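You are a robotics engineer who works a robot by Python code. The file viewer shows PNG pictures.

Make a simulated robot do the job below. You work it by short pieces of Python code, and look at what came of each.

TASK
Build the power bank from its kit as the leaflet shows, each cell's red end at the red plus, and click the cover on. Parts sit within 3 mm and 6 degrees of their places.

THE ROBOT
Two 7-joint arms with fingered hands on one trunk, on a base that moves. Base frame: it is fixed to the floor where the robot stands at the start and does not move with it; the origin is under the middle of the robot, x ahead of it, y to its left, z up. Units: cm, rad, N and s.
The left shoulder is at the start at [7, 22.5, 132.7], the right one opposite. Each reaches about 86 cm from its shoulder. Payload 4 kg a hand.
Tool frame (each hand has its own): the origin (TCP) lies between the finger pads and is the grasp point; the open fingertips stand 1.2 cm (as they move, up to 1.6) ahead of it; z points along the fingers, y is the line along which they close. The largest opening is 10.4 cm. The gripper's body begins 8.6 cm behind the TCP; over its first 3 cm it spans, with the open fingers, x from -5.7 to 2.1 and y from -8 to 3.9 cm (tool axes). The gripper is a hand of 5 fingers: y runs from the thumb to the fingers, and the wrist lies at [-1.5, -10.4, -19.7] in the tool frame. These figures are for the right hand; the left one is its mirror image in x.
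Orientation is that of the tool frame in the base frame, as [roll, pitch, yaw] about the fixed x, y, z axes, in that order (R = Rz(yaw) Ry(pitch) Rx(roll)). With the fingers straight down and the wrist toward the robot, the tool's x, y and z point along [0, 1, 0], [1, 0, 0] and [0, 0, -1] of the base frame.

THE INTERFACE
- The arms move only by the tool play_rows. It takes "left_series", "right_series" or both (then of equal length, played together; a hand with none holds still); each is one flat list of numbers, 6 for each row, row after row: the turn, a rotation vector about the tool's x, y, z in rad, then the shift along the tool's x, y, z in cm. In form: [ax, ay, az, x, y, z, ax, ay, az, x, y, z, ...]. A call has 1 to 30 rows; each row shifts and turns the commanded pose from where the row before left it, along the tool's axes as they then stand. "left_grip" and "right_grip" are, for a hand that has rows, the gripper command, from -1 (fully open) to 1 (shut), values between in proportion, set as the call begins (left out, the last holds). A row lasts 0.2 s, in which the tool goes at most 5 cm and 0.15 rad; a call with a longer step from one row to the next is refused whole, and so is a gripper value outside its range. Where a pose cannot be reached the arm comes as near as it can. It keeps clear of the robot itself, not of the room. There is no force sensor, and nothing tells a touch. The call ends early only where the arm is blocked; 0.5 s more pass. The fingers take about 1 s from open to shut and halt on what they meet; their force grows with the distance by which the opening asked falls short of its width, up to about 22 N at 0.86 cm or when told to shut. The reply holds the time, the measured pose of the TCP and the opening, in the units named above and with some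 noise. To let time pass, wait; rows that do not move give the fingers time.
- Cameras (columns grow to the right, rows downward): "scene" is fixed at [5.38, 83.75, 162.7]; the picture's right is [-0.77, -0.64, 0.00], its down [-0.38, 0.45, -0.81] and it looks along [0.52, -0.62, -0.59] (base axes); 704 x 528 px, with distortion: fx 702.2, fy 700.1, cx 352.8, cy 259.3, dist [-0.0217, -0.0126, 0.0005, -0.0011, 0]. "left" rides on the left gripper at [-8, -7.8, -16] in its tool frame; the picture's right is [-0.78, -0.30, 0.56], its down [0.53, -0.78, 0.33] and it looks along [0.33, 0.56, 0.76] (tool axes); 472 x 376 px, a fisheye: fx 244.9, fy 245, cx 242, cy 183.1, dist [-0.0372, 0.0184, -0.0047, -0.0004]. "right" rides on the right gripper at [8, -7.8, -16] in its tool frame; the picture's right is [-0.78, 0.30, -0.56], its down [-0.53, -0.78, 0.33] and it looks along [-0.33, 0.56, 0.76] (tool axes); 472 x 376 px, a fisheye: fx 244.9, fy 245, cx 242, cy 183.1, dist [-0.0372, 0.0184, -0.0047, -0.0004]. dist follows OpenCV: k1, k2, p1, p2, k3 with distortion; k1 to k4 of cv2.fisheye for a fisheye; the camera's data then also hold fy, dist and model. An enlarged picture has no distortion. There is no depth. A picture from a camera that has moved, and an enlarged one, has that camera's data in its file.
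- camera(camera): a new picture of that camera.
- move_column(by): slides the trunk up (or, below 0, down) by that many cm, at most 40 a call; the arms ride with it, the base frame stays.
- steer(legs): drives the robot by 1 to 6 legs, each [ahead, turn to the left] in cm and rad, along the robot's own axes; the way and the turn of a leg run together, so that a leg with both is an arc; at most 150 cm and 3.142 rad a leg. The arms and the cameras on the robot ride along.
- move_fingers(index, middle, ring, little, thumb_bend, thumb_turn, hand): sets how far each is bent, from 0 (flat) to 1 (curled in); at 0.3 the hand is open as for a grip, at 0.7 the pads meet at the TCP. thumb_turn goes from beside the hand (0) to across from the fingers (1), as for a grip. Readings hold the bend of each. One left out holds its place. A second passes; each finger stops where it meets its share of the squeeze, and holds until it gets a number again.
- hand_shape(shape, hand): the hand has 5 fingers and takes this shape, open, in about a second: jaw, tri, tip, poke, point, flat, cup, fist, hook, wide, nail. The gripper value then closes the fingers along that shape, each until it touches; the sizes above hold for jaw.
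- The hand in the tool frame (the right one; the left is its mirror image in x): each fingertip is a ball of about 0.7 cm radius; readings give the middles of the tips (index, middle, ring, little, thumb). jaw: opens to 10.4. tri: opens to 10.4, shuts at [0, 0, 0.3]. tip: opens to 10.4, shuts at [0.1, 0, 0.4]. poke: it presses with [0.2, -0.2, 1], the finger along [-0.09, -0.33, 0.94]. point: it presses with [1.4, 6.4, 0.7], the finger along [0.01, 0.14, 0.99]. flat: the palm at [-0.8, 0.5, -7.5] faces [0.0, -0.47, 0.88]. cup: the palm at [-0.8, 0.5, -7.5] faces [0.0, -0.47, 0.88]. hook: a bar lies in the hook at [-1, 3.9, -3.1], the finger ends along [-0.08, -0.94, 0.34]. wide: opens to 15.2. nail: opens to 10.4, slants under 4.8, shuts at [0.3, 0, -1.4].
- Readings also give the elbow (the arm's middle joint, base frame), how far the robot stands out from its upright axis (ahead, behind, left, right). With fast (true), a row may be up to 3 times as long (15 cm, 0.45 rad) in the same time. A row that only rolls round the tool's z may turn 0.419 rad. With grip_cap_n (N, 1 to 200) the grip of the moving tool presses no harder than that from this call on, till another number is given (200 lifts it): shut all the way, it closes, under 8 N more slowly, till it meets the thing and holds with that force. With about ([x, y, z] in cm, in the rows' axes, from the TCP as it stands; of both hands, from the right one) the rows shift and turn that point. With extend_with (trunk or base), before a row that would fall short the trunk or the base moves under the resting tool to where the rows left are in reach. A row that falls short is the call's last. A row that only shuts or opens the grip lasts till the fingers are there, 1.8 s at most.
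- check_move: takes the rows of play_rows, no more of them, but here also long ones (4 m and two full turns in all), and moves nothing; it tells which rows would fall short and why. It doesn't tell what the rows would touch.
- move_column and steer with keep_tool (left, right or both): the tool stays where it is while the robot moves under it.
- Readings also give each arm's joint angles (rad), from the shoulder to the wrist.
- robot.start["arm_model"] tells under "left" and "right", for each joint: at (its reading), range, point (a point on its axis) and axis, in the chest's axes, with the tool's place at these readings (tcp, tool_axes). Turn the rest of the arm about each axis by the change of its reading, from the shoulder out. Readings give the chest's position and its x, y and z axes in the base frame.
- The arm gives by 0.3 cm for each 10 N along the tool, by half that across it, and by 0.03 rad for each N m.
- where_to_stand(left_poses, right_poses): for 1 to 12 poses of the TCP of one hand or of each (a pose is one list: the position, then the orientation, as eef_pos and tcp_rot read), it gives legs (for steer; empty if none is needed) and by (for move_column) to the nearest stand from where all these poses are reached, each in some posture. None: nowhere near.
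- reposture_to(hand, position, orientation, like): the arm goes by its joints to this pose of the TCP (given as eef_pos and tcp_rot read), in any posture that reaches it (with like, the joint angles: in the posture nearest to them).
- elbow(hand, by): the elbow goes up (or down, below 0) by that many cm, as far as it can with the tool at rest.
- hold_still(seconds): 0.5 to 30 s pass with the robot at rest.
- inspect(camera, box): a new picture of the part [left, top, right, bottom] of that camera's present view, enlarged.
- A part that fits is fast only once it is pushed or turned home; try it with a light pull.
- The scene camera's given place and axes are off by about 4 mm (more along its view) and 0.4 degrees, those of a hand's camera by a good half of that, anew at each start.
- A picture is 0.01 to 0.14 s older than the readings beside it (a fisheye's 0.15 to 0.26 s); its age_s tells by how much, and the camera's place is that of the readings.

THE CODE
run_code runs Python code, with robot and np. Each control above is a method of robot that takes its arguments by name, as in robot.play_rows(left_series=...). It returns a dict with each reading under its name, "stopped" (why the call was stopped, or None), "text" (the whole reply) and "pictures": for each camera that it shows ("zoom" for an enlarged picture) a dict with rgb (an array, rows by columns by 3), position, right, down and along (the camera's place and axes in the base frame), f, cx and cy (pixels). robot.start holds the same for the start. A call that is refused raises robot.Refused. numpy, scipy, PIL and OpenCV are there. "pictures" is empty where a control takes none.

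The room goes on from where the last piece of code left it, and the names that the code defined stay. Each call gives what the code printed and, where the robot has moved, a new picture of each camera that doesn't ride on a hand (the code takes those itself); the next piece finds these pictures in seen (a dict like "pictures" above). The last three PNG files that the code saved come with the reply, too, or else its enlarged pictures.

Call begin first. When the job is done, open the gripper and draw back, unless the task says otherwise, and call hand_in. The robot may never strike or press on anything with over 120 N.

Request:
begin()

```text
The code runs in /workdir/runs/start0.
clock: 0.0
left_eef_pos: [43.61, 29.81, 105.18]
left_tcp_rot: [-3.141, 0.001, 1.57]
left_width: 10.36
left_shape: jaw
left_bend: [0.3, 0.3, 0.3, 0.3, 0.3, 0.97]
left_fingertips: [[-0.6, 5.8, 0.27], [1.12, 5.88, 0.36], [2.77, 6.01, 0.01], [4.3, 5.69, -1.94], [-0.04, -5.86, 0.22]]
left_joint angles: [0.065, 0.651, 0.052, 2.344, 0.567, -1.662, 0.405]
left_elbow: [10.65, 42.63, 106.83]
right_eef_pos: [43.25, -8.29, 106.53]
right_tcp_rot: [3.14, 0.0, 1.569]
right_width: 10.38
right_shape: jaw
right_bend: [0.3, 0.3, 0.3, 0.3, 0.3, 0.97]
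right_fingertips: [[0.58, 5.75, 0.27], [-1.09, 5.84, 0.41], [-2.77, 5.95, 0.07], [-4.28, 5.66, -1.83], [0.08, -5.91, 0.18]]
right_joint angles: [0.363, 0.122, -0.583, 2.313, -0.063, -2.011, 0.565]
right_elbow: [20.05, -25.65, 102.41]
trunk travel left (down, up): [-82.2, 11.8]
robot x, y, heading: [0.35, -0.03, 0.004]
stands out: [51.2, 27.0, 50.3, 32.8]
chest position: [-0.07, 0.08, 132.56]
chest axes: [[1.0, 0.0, -0.0001], [0.0, 1.0, -0.0001], [0.0001, 0.0001, 1.0]]
at 0 s; pictures: scene
```

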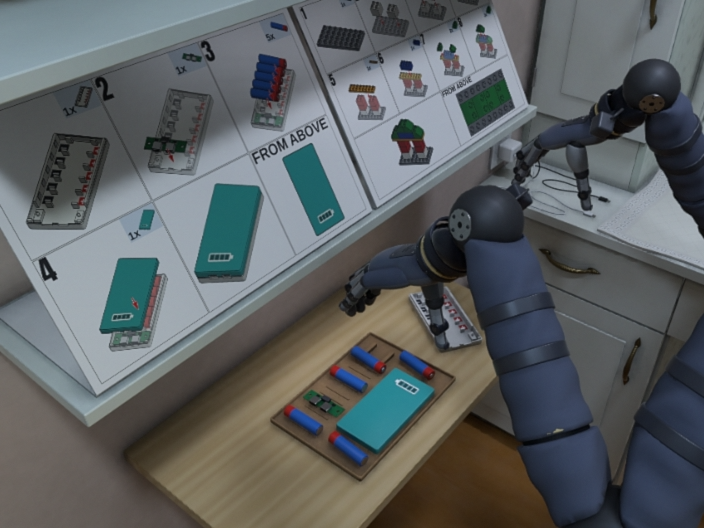

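```python
from PIL import Image
import numpy as np
def save(p,name):
    Image.fromarray(np.asarray(p['rgb']).astype(np.uint8)).save(name)
r=robot.inspect(camera='scene',box=[0,50,200,250]); save(r['pictures']['zoom'],'a.png')
r=robot.inspect(camera='scene',box=[130,10,330,210]); save(r['pictures']['zoom'],'b.png')
r=robot.inspect(camera='scene',box=[260,280,500,490]); save(r['pictures']['zoom'],'c.png')
print(r['text'])
print(robot.start.keys())
print(robot.start['arm_model'])
```

```text
2.48 times; it has an f, cx and cy of its own
dict_keys(['stopped', 'text', 'clock', 'left_eef_pos', 'left_tcp_rot', 'left_width', 'left_shape', 'left_bend', 'left_fingertips', 'left_joint angles', 'left_elbow', 'right_eef_pos', 'right_tcp_rot', 'right_width', 'right_shape', 'right_bend', 'right_fingertips', 'right_joint angles', 'right_elbow', 'trunk travel left (down, up)', 'robot x, y, heading', 'stands out', 'chest position', 'chest axes', 'pictures', 'arm_model'])
{'left': {'at': [0.06458, 0.65136, 0.05323, 2.34328, 0.56723, -1.66138, 0.40544], 'range': [[-1.15192, 2.96706], [-0.40143, 2.56563], [-2.56563, 2.56563], [0.03491, 2.51327], [-2.86234, 2.86234], [-2.00713, 2.00713], [-3.00197, 3.00197]], 'point': [[6.98, 15.49, 0.01], [6.98, 22.49, 0.01], [7.49, 28.49, -7.85], [10.67, 42.58, -25.98], [18.84, 39.61, -20.8], [33.1, 31.33, -7.67], [36.41, 31.33, -12.06]], 'axis': [[0.0, -1.0, -0.0001], [0.9979, 0.0, 0.0647], [-0.0514, -0.6063, 0.7935], [0.0922, -0.7941, -0.6008], [-0.6763, 0.3929, -0.6231], [-0.315, -0.9189, -0.2375], [-0.6019, -0.0001, 0.7986]], 'slides': [False, False, False, False, False, False, False], 'tcp': [43.54, 29.83, -27.39], 'tool_axes': [[0.0, 1.0, 0.0001], [1.0, 0.0, 0.0001], [0.0001, 0.0001, -1.0]]}, 'right': {'at': [0.36373, 0.12147, -0.58294, 2.31204, -0.06196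, -2.0101, 0.56531], 'range': [[-1.15192, 2.96706], [-0.40143, 2.56563], [-2.56563, 2.56563], [0.03491, 2.51327], [-2.86234, 2.86234], [-2.00713, 2.00713], [-3.00197, 3.00197]], 'point': [[6.98, -15.51, 0.01], [6.98, -22.51, 0.01], [10.48, -23.71, -9.18], [20.25, -25.41, -30.14], [25.37, -20.05, -23.26], [32.84, -9.83, -6.4], [36.15, -9.83, -10.79]], 'axis': [[0.0, -1.0, -0.0001], [-0.9345, 0.0, -0.3558], [0.3532, -0.121, -0.9277], [0.4784, -0.8288, 0.2903], [0.3545, 0.4847, 0.7997], [0.4278, -0.8445, 0.3223], [0.6018, 0.0001, -0.7986]], 'slides': [False, False, False, False, False, False, False], 'tcp': [43.29, -8.33, -26.12], 'tool_axes': [[0.0, 1.0, 0.0001], [1.0, 0.0, 0.0], [0.0, 0.0001, -1.0]]}}
at 0 s; pictures: a.png, b.png, c.png
```

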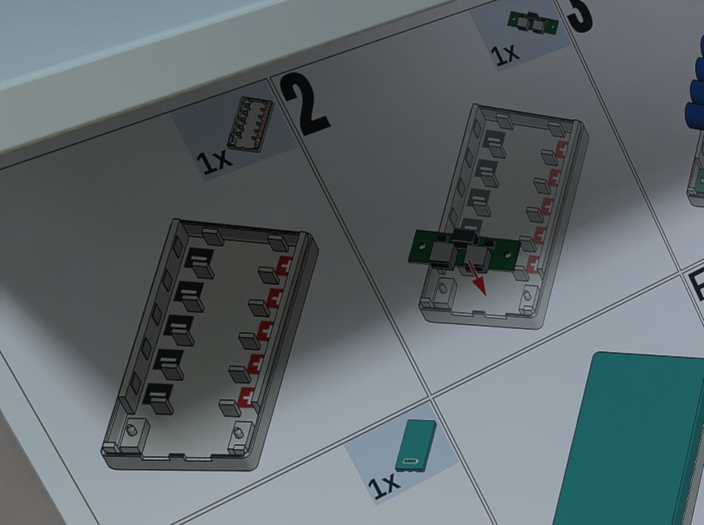

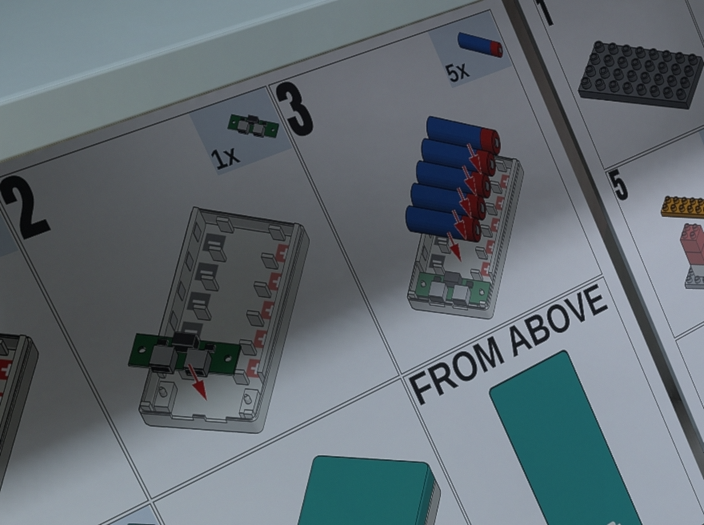

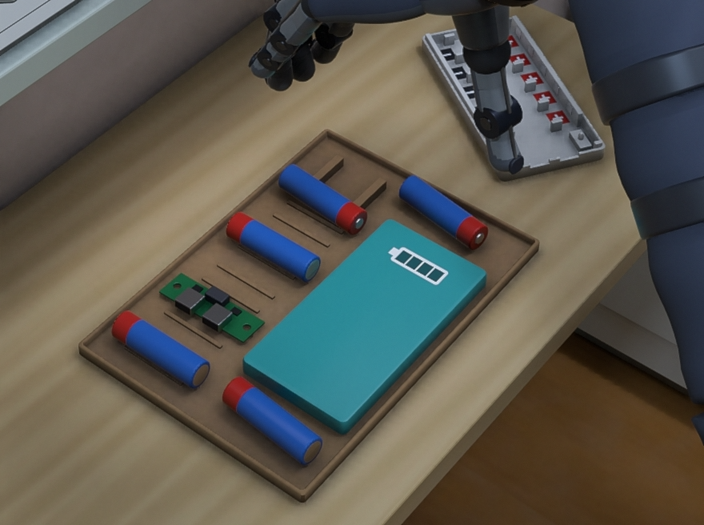

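```python
r=robot.inspect(camera='scene',box=[130,110,230,190]); save(r['pictures']['zoom'],'a.png')
r=robot.inspect(camera='scene',box=[30,180,290,380]); save(r['pictures']['zoom'],'b.png')
r=robot.inspect(camera='scene',box=[220,40,340,150]); save(r['pictures']['zoom'],'c.png')
```

```text
at 0 s; pictures: a.png, b.png, c.png
```

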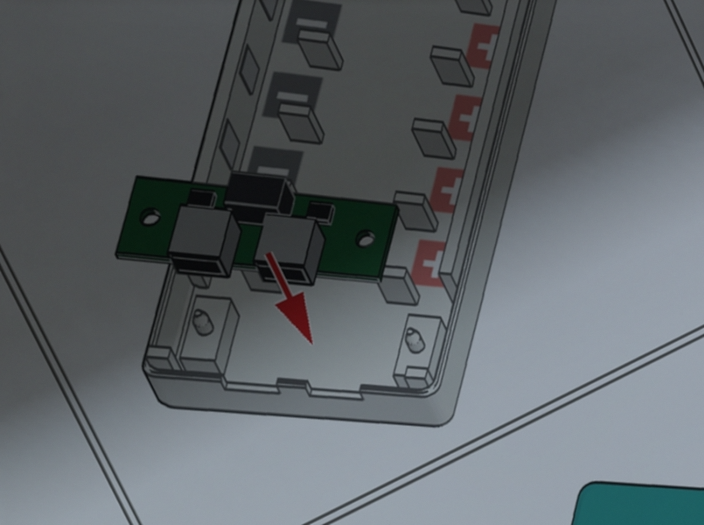

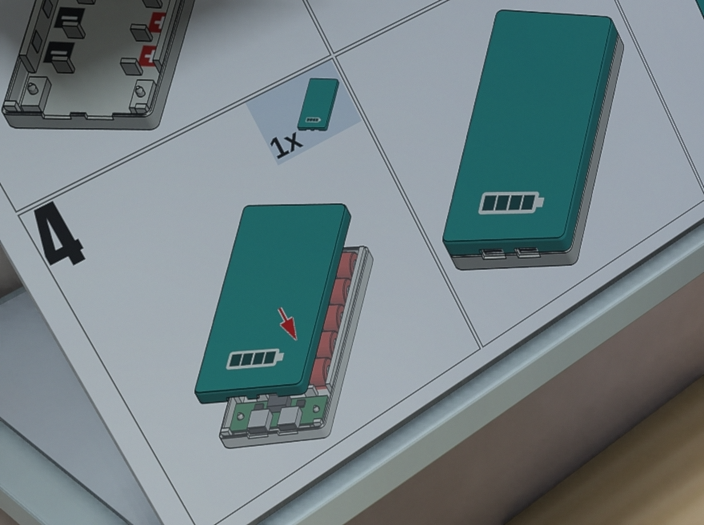

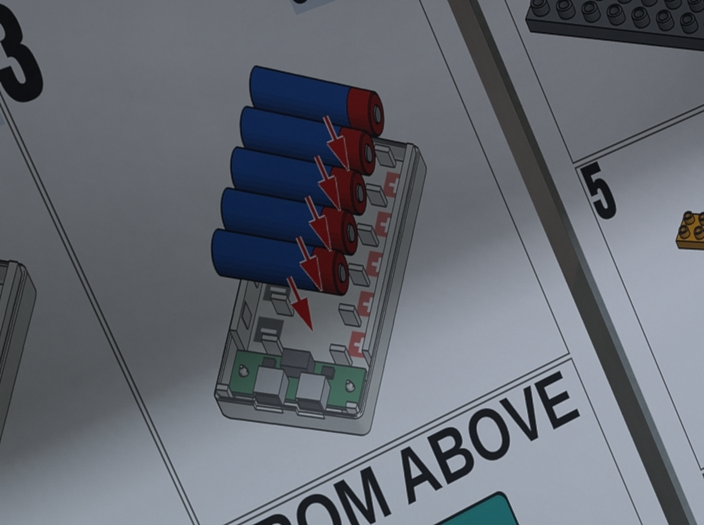

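```python
r=robot.camera(camera='left'); save(r['pictures']['left'],'a.png'); print({k:v for k,v in r['pictures']['left'].items() if k!='rgb'})
r=robot.camera(camera='right'); save(r['pictures']['right'],'b.png')
r=robot.inspect(camera='scene',box=[240,110,380,250]); save(r['pictures']['zoom'],'c.png');print({k:v for k,v in r['pictures']['zoom'].items() if k!='rgb'})
```

```text
{'position': array([ 35.77,  21.68, 121.28]), 'right': array([-0.296 , -0.7765, -0.5564]), 'down': array([-0.7768,  0.5346, -0.3328]), 'along': array([ 0.5559,  0.3337, -0.7613]), 'f': 244.9, 'cx': 242.0, 'cy': 183.1, 'fy': 245.0, 'dist': array([-0.0372,  0.0184, -0.0047, -0.0004]), 'model': 'fisheye', 'age_s': 0.238}
{'position': array([  5.38,  83.75, 162.7 ]), 'right': array([-0.7671, -0.6415,  0.    ]), 'down': array([-0.3803,  0.4548, -0.8053]), 'along': array([ 0.5166, -0.6178, -0.5929]), 'f': 2620.0, 'cx': 511.7, 'cy': 559.6, 'age_s': 0.087}
at 0 s; pictures: a.png, b.png, c.png
```

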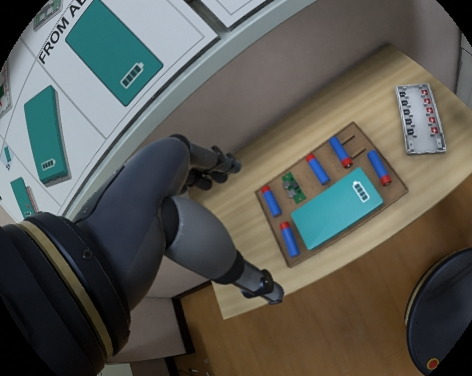

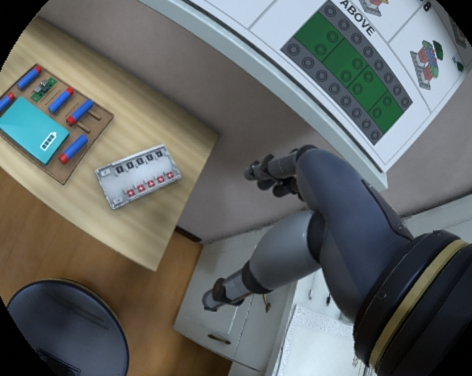

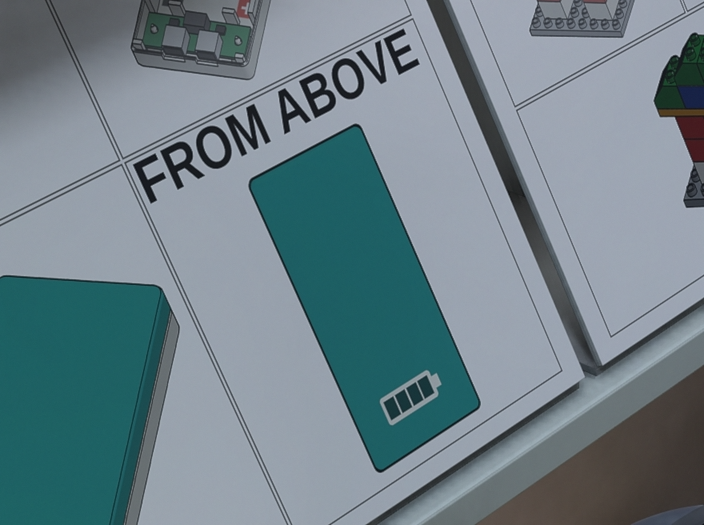

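```python
import cv2, pickle
from scipy.spatial.transform import Rotation as Rot
np.set_printoptions(precision=3,suppress=True,linewidth=150)
def axes(p): return np.stack([p['right'],p['down'],p['along']],1).astype(float)
def Kof(p): return np.array([[p['f'],0,p['cx']],[0,p.get('fy',p['f']),p['cy']],[0,0,1.]])
def ray(p,u,v):
    pt=np.array([[[u,v]]],float)
    if 'dist' in p and p['dist'] is not None:
        if p.get('model')=='fisheye': xy=cv2.fisheye.undistortPoints(pt,Kof(p),np.array(p['dist'],float).reshape(4,1))[0,0]
        else: xy=cv2.undistortPoints(pt,Kof(p),np.array(p['dist'],float))[0,0]
    else: xy=np.array([(u-p['cx'])/p['f'],(v-p['cy'])/p.get('fy',p['f'])])
    d=axes(p)@np.array([xy[0],xy[1],1]); return np.array(p['position'],float),d/np.linalg.norm(d)
def proj(p,P):
    P=np.atleast_2d(np.array(P,float)); c=(P-p['position'])@axes(p)
    if 'dist' in p and p['dist'] is not None:
        if p.get('model')=='fisheye': return cv2.fisheye.projectPoints(c.reshape(-1,1,3),np.zeros(3),np.zeros(3),Kof(p),np.array(p['dist'],float).reshape(4,1))[0].reshape(-1,2)
        return cv2.projectPoints(c,np.zeros(3),np.zeros(3),Kof(p),np.array(p['dist'],float))[0].reshape(-1,2)
    return np.stack([c[:,0]/c[:,2]*p['f']+p['cx'],c[:,1]/c[:,2]*p.get('fy',p['f'])+p['cy']],1)
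def onz(p,u,v,z):
    o,d=ray(p,u,v); return o+d*(z-o[2])/d[2]
def tri(*obs):
    A=np.zeros((3,3));b=np.zeros(3);rs=[]
    for p,u,v in obs:
        o,d=ray(p,u,v);M=np.eye(3)-np.outer(d,d);A+=M;b+=M@o;rs.append((o,M))
    X=np.linalg.solve(A,b); return X,[round(float(np.linalg.norm(M@(X-o))),2) for o,M in rs]
def zoom(cam,box,name=None):
    p=robot.inspect(camera=cam,box=[int(round(b)) for b in box])['pictures']['zoom']
    if name: save(p,name)
    return p
def cam(c,name=None):
    p=robot.camera(camera=c)['pictures'][c]
    if name: save(p,name)
    return p
S0=zoom('scene',[260,280,500,490])
L0=zoom('left',[240,70,460,280],'a.png')
R0=zoom('right',[0,50,200,220],'b.png')
S1=zoom('scene',[390,270,500,360],'c.png')
print({k:v for k,v in L0.items() if k!='rgb'},L0['rgb'].shape)
```

```text
{'position': array([ 35.77,  21.68, 121.28]), 'right': array([-0.296, -0.776, -0.556]), 'down': array([-0.777,  0.535, -0.333]), 'along': array([ 0.556,  0.334, -0.761]), 'f': 318.5, 'cx': 2.5, 'cy': 257.2, 'age_s': 0.238} (472, 472, 3)
at 0 s; pictures: a.png, b.png, c.png
```

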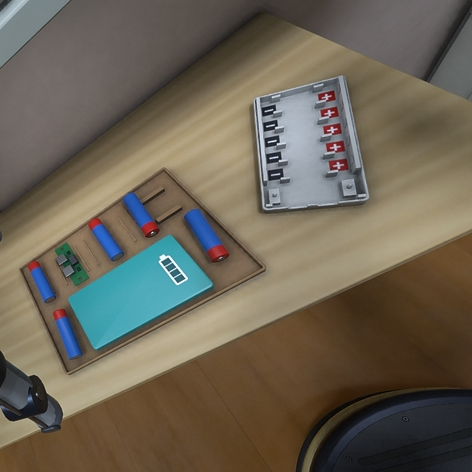

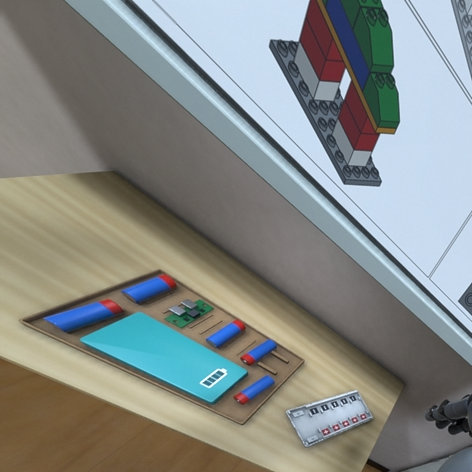

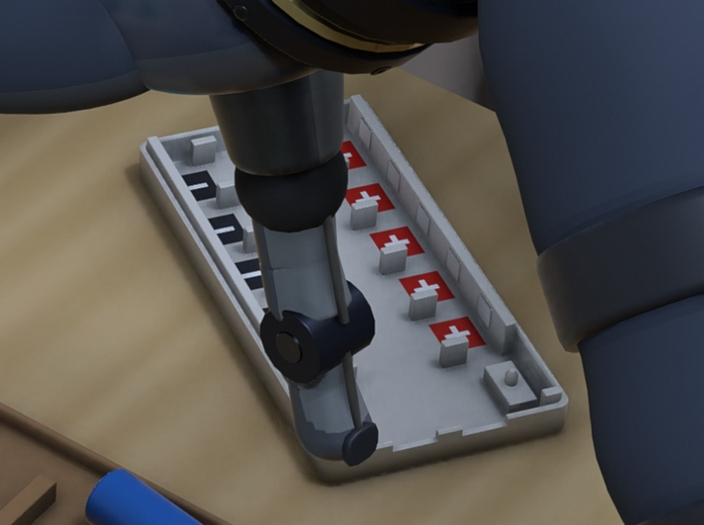

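```python
for s,l,r in [((327,131),(163,169),(305,361)),((538,243),(266,269),(243,423)),((303,498),(69,373),(21,320)),((80,348),(21,267),(161,270))]:
    print(tri((S0,*s),(L0,*l),(R0,*r)))
print('housing')
for s,l,r in [((560,403),(368,196),(305,446)),((358,97),(343,76),(373,415)),((143,146),(255,98),(357,391))]:
    print(tri((S1,*s),(L0,*l),(R0,*r)))
S=robot.start['pictures']['scene']
```

```text
(array([61.694, 12.604, 80.601]), [0.72, 0.69, 0.2])
(array([44.645, 12.1  , 80.394]), [0.79, 0.47, 0.34])
(array([43.987, 36.816, 80.319]), [0.78, 0.48, 0.41])
(array([61.151, 37.131, 80.523]), [0.76, 0.62, 0.18])
housing
(array([45.974,  2.115, 81.073]), [0.8, 0.79, 0.23])
(array([58.319, -5.426, 81.762]), [0.97, 0.47, 0.5])
(array([62.274,  0.483, 81.255]), [0.79, 0.77, 0.09])
at 0 s; pictures: none, as the robot has not moved
```

```python
Lf=cam('left'); Rf=cam('right')
def up(p,name,s=2,pts=None):
    im=cv2.resize(np.asarray(p['rgb']).astype(np.uint8),None,fx=s,fy=s,interpolation=cv2.INTER_CUBIC)
    if pts is not None:
        for q in pts: cv2.circle(im,(int((q[0]+.5)*s),int((q[1]+.5)*s)),3,(255,255,0),-1)
    Image.fromarray(im).save(name)
up(Lf,'a.png');up(Rf,'b.png');up(S,'c.png')
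```

```text
at 0 s; pictures: a.png, b.png, c.png
```

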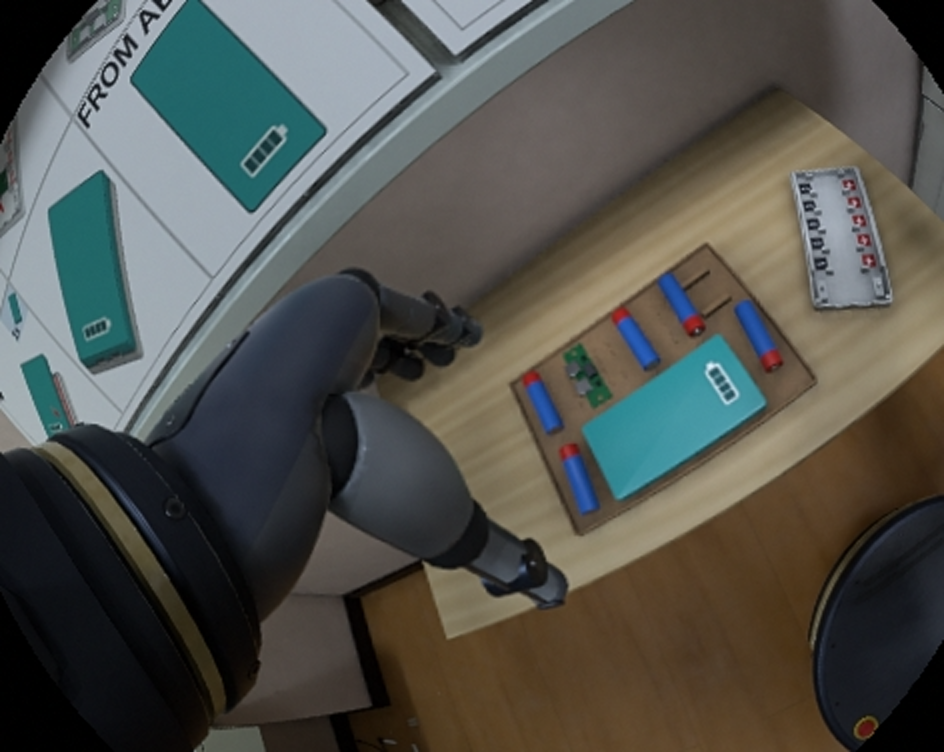

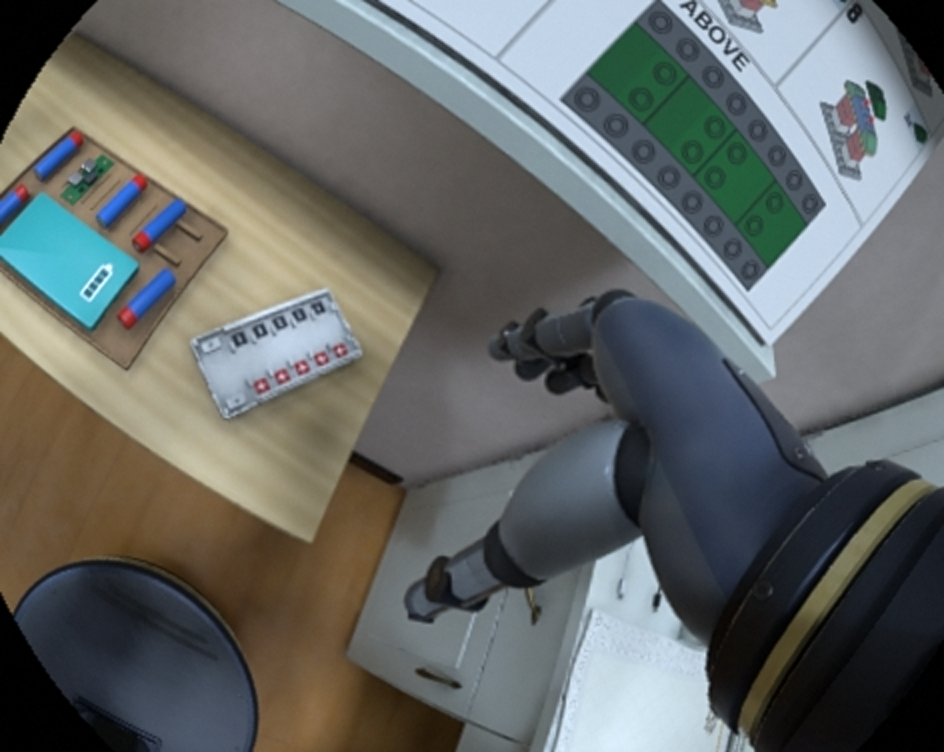

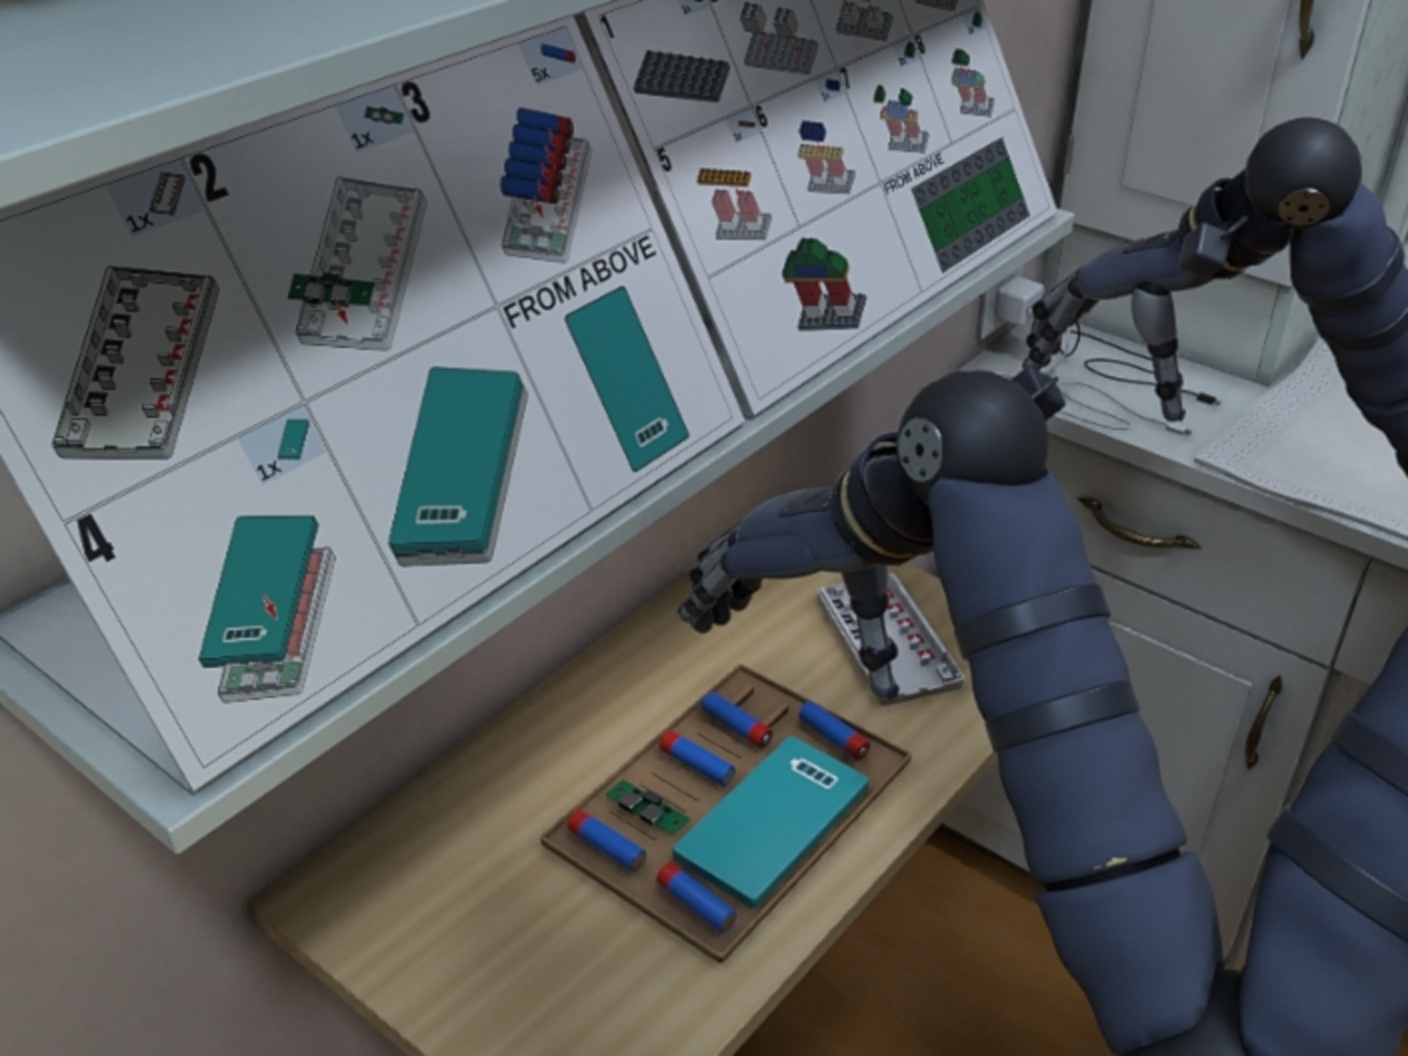

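```python
print(tri((S,745/2,418/2),(Lf,440/2,76/2)))
print(tri((S,1072/2,213/2),(Rf,773/2,347/2)))
print(tri((S,1072/2,231/2),(Rf,776/2,375/2)))
print('table',tri((Lf,778/2,88/2),(Rf,440/2,270/2)), onz(Rf,313/2,541/2,80), onz(Lf,447/2,637/2,80),onz(S,250/2,903/2,80))
print('shelf',onz(S,172/2,832/2,118))
for s,l,r in [((327,131),(163,169),(305,361)),((538,243),(266,269),(243,423)),((303,498),(69,373),(21,320)),((80,348),(21,267),(161,270))]:
    print(tri((L0,*l),(R0,*r)))
```

```text
(array([ 53.276,  22.468, 113.753]), [0.09, 0.09])
(array([ 50.279, -15.809, 115.705]), [0.15, 0.15])
(array([ 50.643, -17.679, 114.117]), [0.58, 0.58])
table (array([75.202, -9.167, 79.486]), [0.29, 0.29]) [40.683 -9.52  80.   ] [40.021 54.578 80.   ] [72.524 54.932 80.   ]
shelf [ 47.182  68.083 118.   ]
(array([62.597, 12.723, 79.837]), [0.26, 0.26])
(array([44.97 , 12.183, 80.703]), [0.08, 0.08])
(array([44.145, 36.284, 81.415]), [0.07, 0.07])
(array([61.168, 36.83 , 81.211]), [0.22, 0.22])
at 0 s; pictures: none, as the robot has not moved
```

```python
ST={k:v for k,v in robot.start.items() if k not in('pictures','text')}
def upd(r):
    for k,v in r.items():
        if k not in('pictures','text'): ST[k]=v
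    return r
def pose(h): return np.array(ST[h+'_eef_pos'],float),Rot.from_euler('xyz',ST[h+'_tcp_rot']).as_matrix()
def Rdown(az,pitch=0,roll=0):
    # az: azimuth (deg) of tool y; pitch: deg about tool x ; roll: deg about tool y
    a=np.radians(az); y=np.array([np.cos(a),np.sin(a),0]); z=np.array([0,0,-1.]); x=np.cross(y,z)
    return np.stack([x,y,z],1)@Rot.from_euler('x',pitch,degrees=True).as_matrix()@Rot.from_euler('y',roll,degrees=True).as_matrix()
def azof(R): return np.degrees(np.arctan2(R[1,1],R[0,1]))
def mkrows(p0,R0,p1,R1,step=4.0,astep=0.13,n=None):
    w=Rot.from_matrix(R0.T@R1).as_rotvec(); d=np.array(p1,float)-p0
    if n is None: n=max(1,int(np.ceil(max(np.linalg.norm(d)/step,np.linalg.norm(w)/astep))))
    rows=[];R=R0.copy()
    for i in range(n):
        rows.append(list(w/n)+list(R.T@d/n)); R=R@Rot.from_rotvec(w/n).as_matrix()
    return rows
def flat(rows): return [float(x) for r in rows for x in r]
def chk(h,*wps):
    p,R=pose(h);rows=[]
    for p1,R1 in wps:
        rows+=mkrows(p,R,p1,R1,step=15,astep=0.5); p,R=np.array(p1,float),R1
    return robot.check_move(**{h+'_series':flat(rows)})['text']
print(Rdown(0))
print('R',chk('right',([45,-5,88],Rdown(0)),([49,5,82],Rdown(-31))))
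print('R',chk('right',([45,-5,88],Rdown(0)),([59,-2,82],Rdown(-31))))
print('R',chk('right',([45,-5,88],Rdown(0)),([45,20,84],Rdown(60)),([58,34.5,81],Rdown(90))))
print('L',chk('left',([45,30,88],Rdown(0)),([49,5,82],Rdown(-31))))
print('L',chk('left',([45,30,88],Rdown(0)),([58,18,82],Rdown(-90))))
print('L',chk('left',([45,30,88],Rdown(0)),([58,34,82],Rdown(90))))
```

```text
[[ 0.  1.  0.]
 [ 1.  0.  0.]
 [ 0.  0. -1.]]
R every row is in reach
right fingertips at the last pose, as now bent (base frame): [[54.3, 2.5, 81.7], [53.5, 1.0, 81.6], [52.6, -0.4, 82.0], [51.7, -1.6, 83.9], [43.9, 8.0, 81.8]]
R every row is in reach
right fingertips at the last pose, as now bent (base frame): [[64.3, -4.4, 81.7], [63.5, -6.0, 81.6], [62.6, -7.4, 82.0], [61.7, -8.6, 83.9], [53.9, 1.0, 81.8]]
R right hand would fall short: row 6, 7 (row 6: the arm would meet the robot's body; short by 4.8 cm and 0.122 rad; no clear posture reaches the last pose from here; with extend_with the robot looks for a place from which the rows are in reach)
right fingertips at the last pose, as now bent (base frame): [[57.3, 40.3, 80.7], [59.0, 40.4, 80.6], [60.7, 40.4, 81.0], [62.2, 40.2, 82.9], [57.9, 28.6, 80.8]]
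L every row is in reach
left fingertips at the last pose, as now bent (base frame): [[53.7, 1.6, 81.8], [54.6, 3.0, 81.7], [55.6, 4.4, 82.1], [56.1, 5.8, 84.0], [43.9, 8.1, 81.9]]
L every row is in reach
left fingertips at the last pose, as now bent (base frame): [[57.4, 12.3, 81.8], [59.1, 12.2, 81.7], [60.8, 12.1, 82.1], [62.3, 12.4, 84.0], [58.0, 24.0, 81.9]]
L every row is in reach
left fingertips at the last pose, as now bent (base frame): [[58.6, 39.9, 81.8], [56.9, 40.0, 81.7], [55.2, 40.1, 82.1], [53.7, 39.8, 84.0], [58.0, 28.2, 81.9]]
at 0 s; pictures: scene
```

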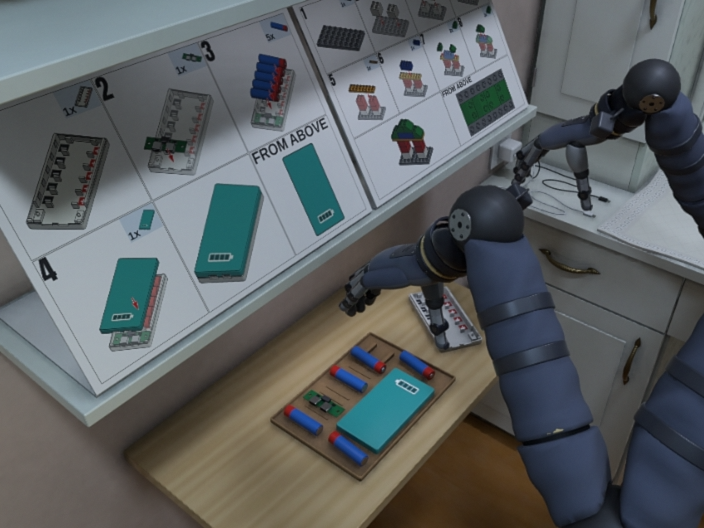

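```python
def play(**kw):
    r=upd(robot.play_rows(**kw))
    if r.get('stopped'): print('STOPPED:',r['stopped'])
    return r
def wrist(h,p,R): return p+R@np.array([-1.5 if h=='right' else 1.5,-10.4,-19.7])
def shelf_clear(h,p,R):
    w=wrist(h,p,R); dx=max(0,50.0-w[0]); dz=max(0,111.5-w[2]); return np.hypot(dx,dz)-5.0
def go(h,p1,R1=None,step=4.0,astep=0.13,n=None,**kw):
    p,R=pose(h)
    if R1 is None: R1=R
    p1=np.array(p1,float)
    w=Rot.from_matrix(R.T@R1).as_rotvec()
    cl=min(shelf_clear(h,p+(p1-p)*t,R@Rot.from_rotvec(w*t).as_matrix()) for t in np.linspace(0,1,11))
    assert cl>0.5,('shelf',cl)
    rows=mkrows(p,R,p1,R1,step,astep,n)
    for i in range(0,len(rows),30):
        r=play(**{h+'_series':flat(rows[i:i+30])},**kw)
        if r.get('stopped'): break
    return r
def show(h):
    p,R=pose(h); print(h,p,'az %.2f'%azof(R),'z',R[:,2],'w',ST[h+'_width'],'elbow',ST[h+'_elbow'],'q',ST[h+'_joint angles'],'t',ST['clock'])
r=go('left',[47,31,90],Rdown(0)); show('left'); print(r['text'])
r=go('right',[47,-9,90],Rdown(0)); show('right')
Lf=cam('left'); Rf=cam('right'); up(Lf,'a.png');up(Rf,'b.png')
```

```text
left [46.94 31.01 90.  ] az -0.10 z [-0.002 -0.001 -1.   ] w 10.36 elbow [6.84, 39.48, 104.48] q [-0.079, 0.545, -0.066, 1.976, 0.382, -1.183, 0.278] t 1.3
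clock: 1.3
left_eef_pos: [46.94, 31.01, 90.0]
left_tcp_rot: [-3.14, 0.001, 1.569]
left_width: 10.36
left_shape: jaw
left_bend: [0.3, 0.3, 0.3, 0.3, 0.3, 0.97]
left_fingertips: [[-0.6, 5.8, 0.27], [1.12, 5.88, 0.36], [2.77, 6.01, 0.01], [4.3, 5.69, -1.94], [-0.04, -5.86, 0.22]]
left_joint angles: [-0.079, 0.545, -0.066, 1.976, 0.382, -1.183, 0.278]
left_elbow: [6.84, 39.48, 104.48]
right_eef_pos: [43.29, -8.27, 106.52]
right_tcp_rot: [3.14, 0.0, 1.569]
right_width: 10.38
right_shape: jaw
right_bend: [0.3, 0.3, 0.3, 0.3, 0.3, 0.97]
right_fingertips: [[0.58, 5.75, 0.27], [-1.09, 5.84, 0.41], [-2.77, 5.95, 0.07], [-4.28, 5.66, -1.83], [0.08, -5.91, 0.18]]
right_joint angles: [0.363, 0.12, -0.583, 2.311, -0.063, -2.009, 0.565]
right_elbow: [20.05, -25.65, 102.41]
left joints allow a turn about the tool's z of: [3.665, -1.92]
trunk travel left (down, up): [-82.2, 11.8]
robot x, y, heading: [0.35, -0.03, 0.004]
stands out: [54.6, 27.0, 46.8, 32.8]
chest position: [-0.06, 0.08, 132.56]
chest axes: [[1.0, 0.0, -0.0003], [0.0, 1.0, -0.0002], [0.0003, 0.0002, 1.0]]
right [46.79 -8.88 89.89] az -0.10 z [ 0.002 -0.    -1.   ] w 10.38 elbow [13.48, -29.37, 100.99] q [0.155, 0.253, -0.628, 1.951, -0.098, -1.414, 0.679] t 3.0
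at 3 s; pictures: scene, a.png, b.png
```

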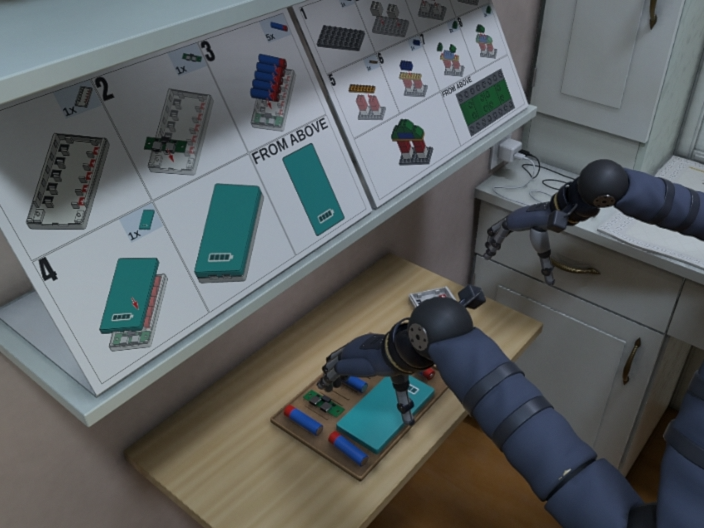

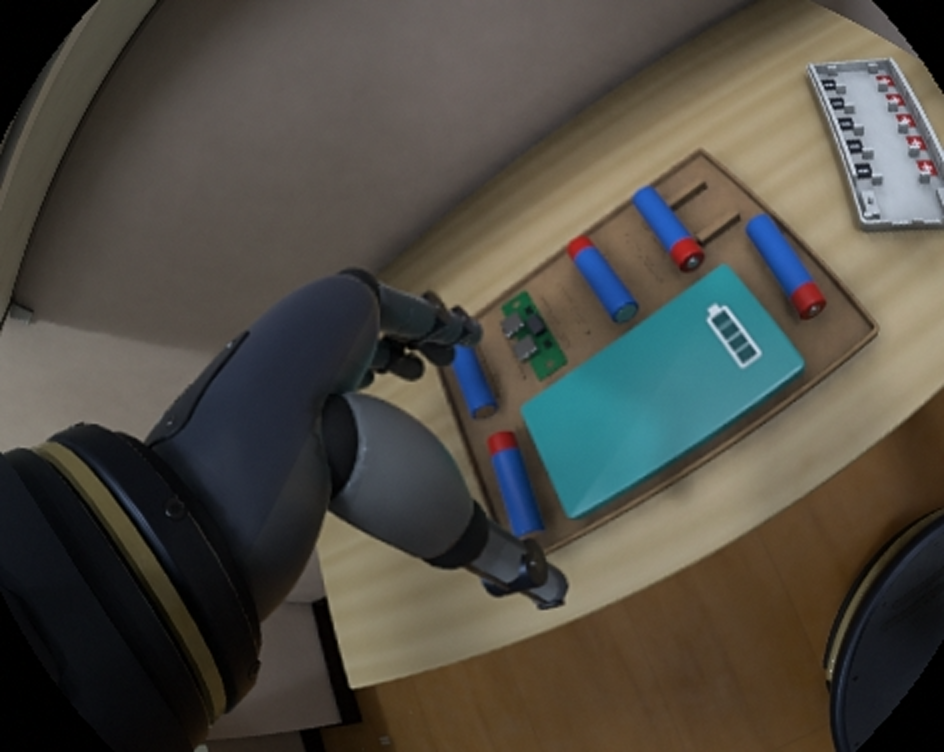

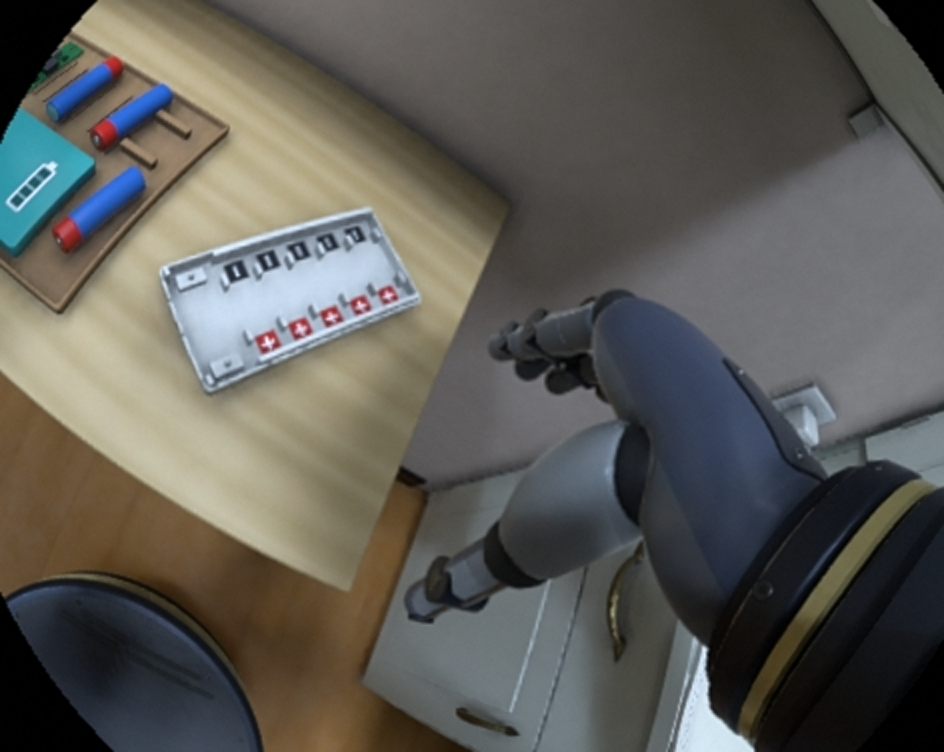

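```python
CAMT={'left':np.array([-8,-7.8,-16.]),'right':np.array([8,-7.8,-16.])}
def camaxes_tool(h,p):
    return pose(h)[1].T@axes(p)
CAMR={'left':camaxes_tool('left',Lf),'right':camaxes_tool('right',Rf)}
print(CAMR, pose('left')[1].T@(Lf['position']-pose('left')[0]),pose('right')[1].T@(Rf['position']-pose('right')[0]))
FK={k:Lf[k] for k in('f','fy','cx','cy','dist','model')}
def camnow(h,p=None,R=None):
    if h=='scene': return S
    if p is None: p,R=pose(h)
    A=R@CAMR[h]; return dict(FK,position=p+R@CAMT[h],right=A[:,0],down=A[:,1],along=A[:,2])
def look(h,P,half,name=None):
    # half: half-size in cm
    c=camnow(h); P=np.array(P,float); u,v=proj(c,P)[0]
    s=half*c['f']/np.linalg.norm(P-c['position'])
    W,H=(704,528) if h=='scene' else (472,376)
    box=[max(0,u-s),max(0,v-s),min(W,u+s),min(H,v+s)]
    p=zoom(h,box,name); p['hand']=h
    if h!='scene': p['pose']=pose(h)
    return p
p1=look('left',[57,29,80.5],5);up(p1,'a.png')
p2=look('left',[57,17,80.5],6);up(p2,'b.png')
p3=look('right',[53.5,1.3,80.5],8.5);up(p3,'c.png')
```

```text
{'left': array([[-0.776,  0.534,  0.335],
       [-0.295, -0.777,  0.556],
       [ 0.557,  0.333,  0.761]]), 'right': array([[-0.775, -0.536, -0.333],
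       [ 0.299, -0.777,  0.554],
       [-0.556,  0.33 ,  0.763]])} [ -8.132  -7.933 -15.967] [  8.066  -7.799 -15.992]
at 3 s; pictures: a.png, b.png, c.png
```

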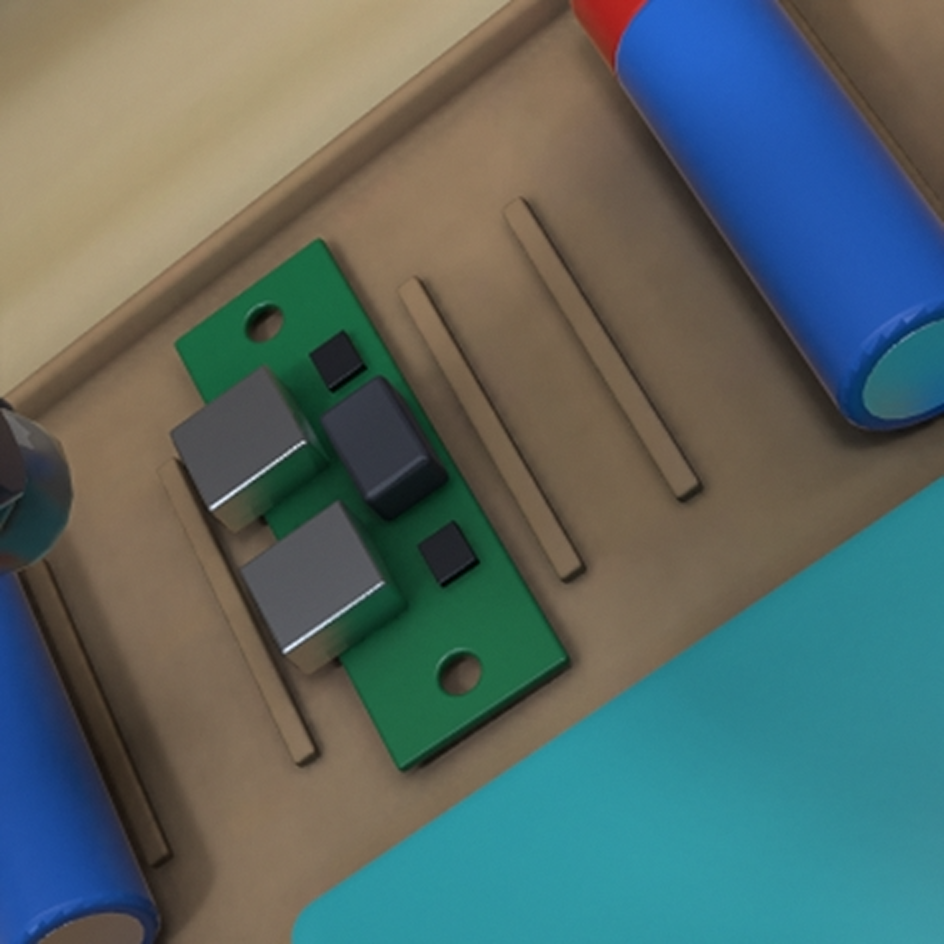

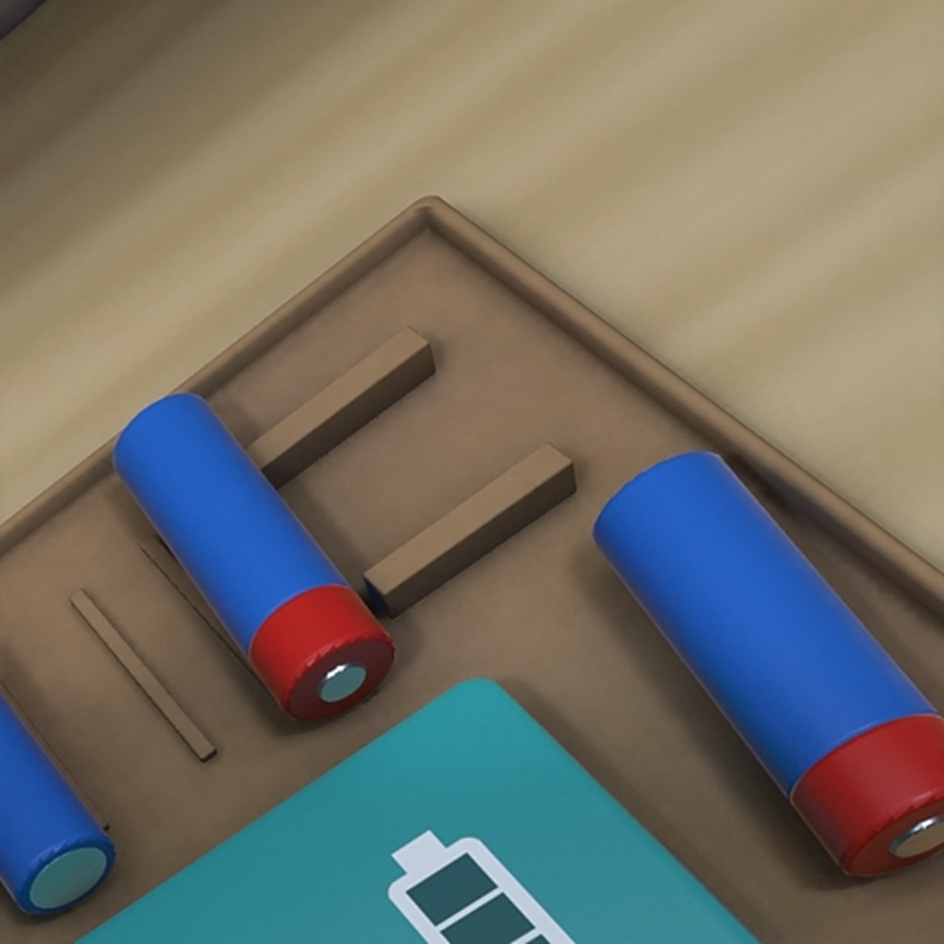

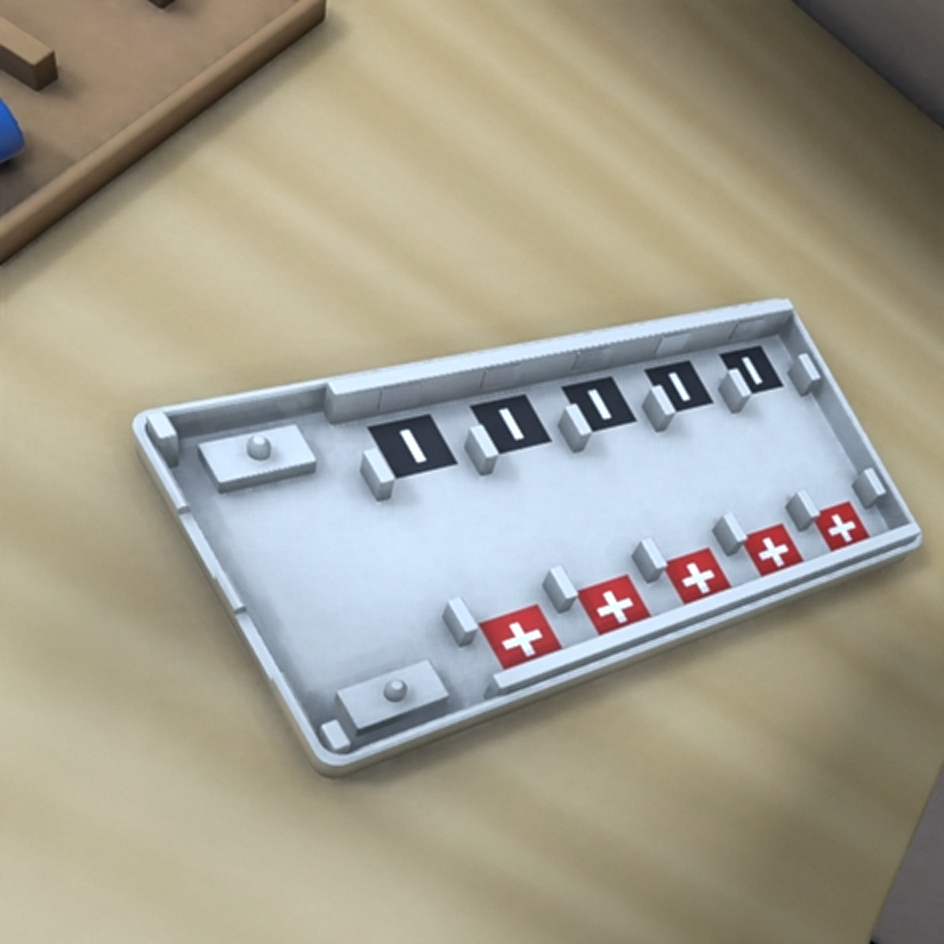

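```python
for i in range(5):
    r=upd(robot.hold_still(seconds=0.5)); print(r['left_eef_pos'],r['left_tcp_rot'],r['right_eef_pos'],r['right_tcp_rot'])
for i in range(4):
    r=robot.camera(camera='left'); p=r['pictures']['left']; print(p['position'],p['along'],[k for k in r.keys()])
r=upd(robot.hand_shape(shape='nail',hand='left')); print(r['left_width'],r['left_bend'],r['left_fingertips'])
for g in [-0.5,0,0.2,0.4,0.6,0.8]:
    r=play(left_series=[0]*6,left_grip=g); print(g,r['left_width'],r['left_bend'],r['left_fingertips'])
    if g==0.6: up(cam('left'),'a.png'); up(look('scene',pose('left')[0]+[0,0,4],10),'b.png',1)
```

```text
[46.9, 30.97, 89.97] [-3.141, 0.001, 1.57] [46.78, -8.89, 89.91] [3.14, 0.0, 1.569]
[46.9, 30.97, 89.97] [-3.141, 0.001, 1.57] [46.79, -8.89, 89.92] [3.14, 0.0, 1.569]
[46.9, 30.96, 89.97] [-3.141, 0.001, 1.57] [46.79, -8.89, 89.92] [3.14, 0.0, 1.569]
[46.9, 30.96, 89.97] [-3.141, 0.001, 1.57] [46.79, -8.89, 89.92] [3.14, 0.0, 1.569]
[46.9, 30.96, 89.97] [-3.141, 0.001, 1.57] [46.79, -8.89, 89.92] [3.14, 0.0, 1.569]
[ 38.96  22.85 105.95] [ 0.555  0.334 -0.762] ['stopped', 'text', 'taken', 'pictures']
[ 38.96  22.85 105.95] [ 0.555  0.334 -0.762] ['stopped', 'text', 'taken', 'pictures']
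[ 38.96  22.85 105.95] [ 0.555  0.334 -0.762] ['stopped', 'text', 'taken', 'pictures']
[ 38.96  22.85 105.95] [ 0.555  0.334 -0.762] ['stopped', 'text', 'taken', 'pictures']
10.31 [0.31, 0.9, 0.92, 0.92, 0.3, 0.97] [[-0.05, 5.81, 0.26], [0.87, -0.34, -4.21], [2.5, -0.93, -4.98], [3.58, -0.94, -5.53], [-0.04, -5.86, 0.22]]
-0.5 7.46 [0.4, 0.93, 0.95, 0.96, 0.42, 0.99] [[0.04, 4.59, 0.4], [0.91, -0.46, -4.68], [2.45, -0.74, -5.65], [3.58, -0.81, -6.14], [0.02, -4.66, 0.25]]
0 5.26 [0.61, 0.94, 0.96, 0.97, 0.38, 1.0] [[-0.1, 2.89, -1.05], [0.89, -0.41, -4.96], [2.57, -0.7, -5.76], [3.59, -0.84, -6.37], [-0.07, -3.01, -1.13]]
0.2 4.16 [0.64, 0.93, 0.95, 0.96, 0.41, 1.0] [[-0.1, 2.79, -1.46], [0.97, -0.33, -4.67], [2.47, -0.63, -5.48], [3.57, -0.85, -6.16], [-0.12, -2.87, -1.49]]
0.4 3.01 [0.71, 0.93, 0.95, 0.96, 0.5, 1.0] [[-0.27, 2.09, -1.45], [0.88, -0.36, -4.67], [2.48, -0.69, -5.6], [3.57, -0.85, -6.16], [-0.17, -2.27, -1.52]]
0.6 2.13 [0.72, 0.93, 0.95, 0.96, 0.5, 1.0] [[-0.28, 1.71, -1.38], [0.88, -0.36, -4.67], [2.48, -0.69, -5.6], [3.57, -0.85, -6.16], [-0.26, -1.8, -1.66]]
0.8 0.94 [0.74, 0.93, 0.95, 0.96, 0.5, 1.0] [[-0.26, 1.18, -1.33], [0.88, -0.36, -4.67], [2.54, -0.69, -5.59], [3.57, -0.85, -6.16], [-0.13, -1.34, -1.52]]
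at 14 s; pictures: scene, a.png, b.png
```

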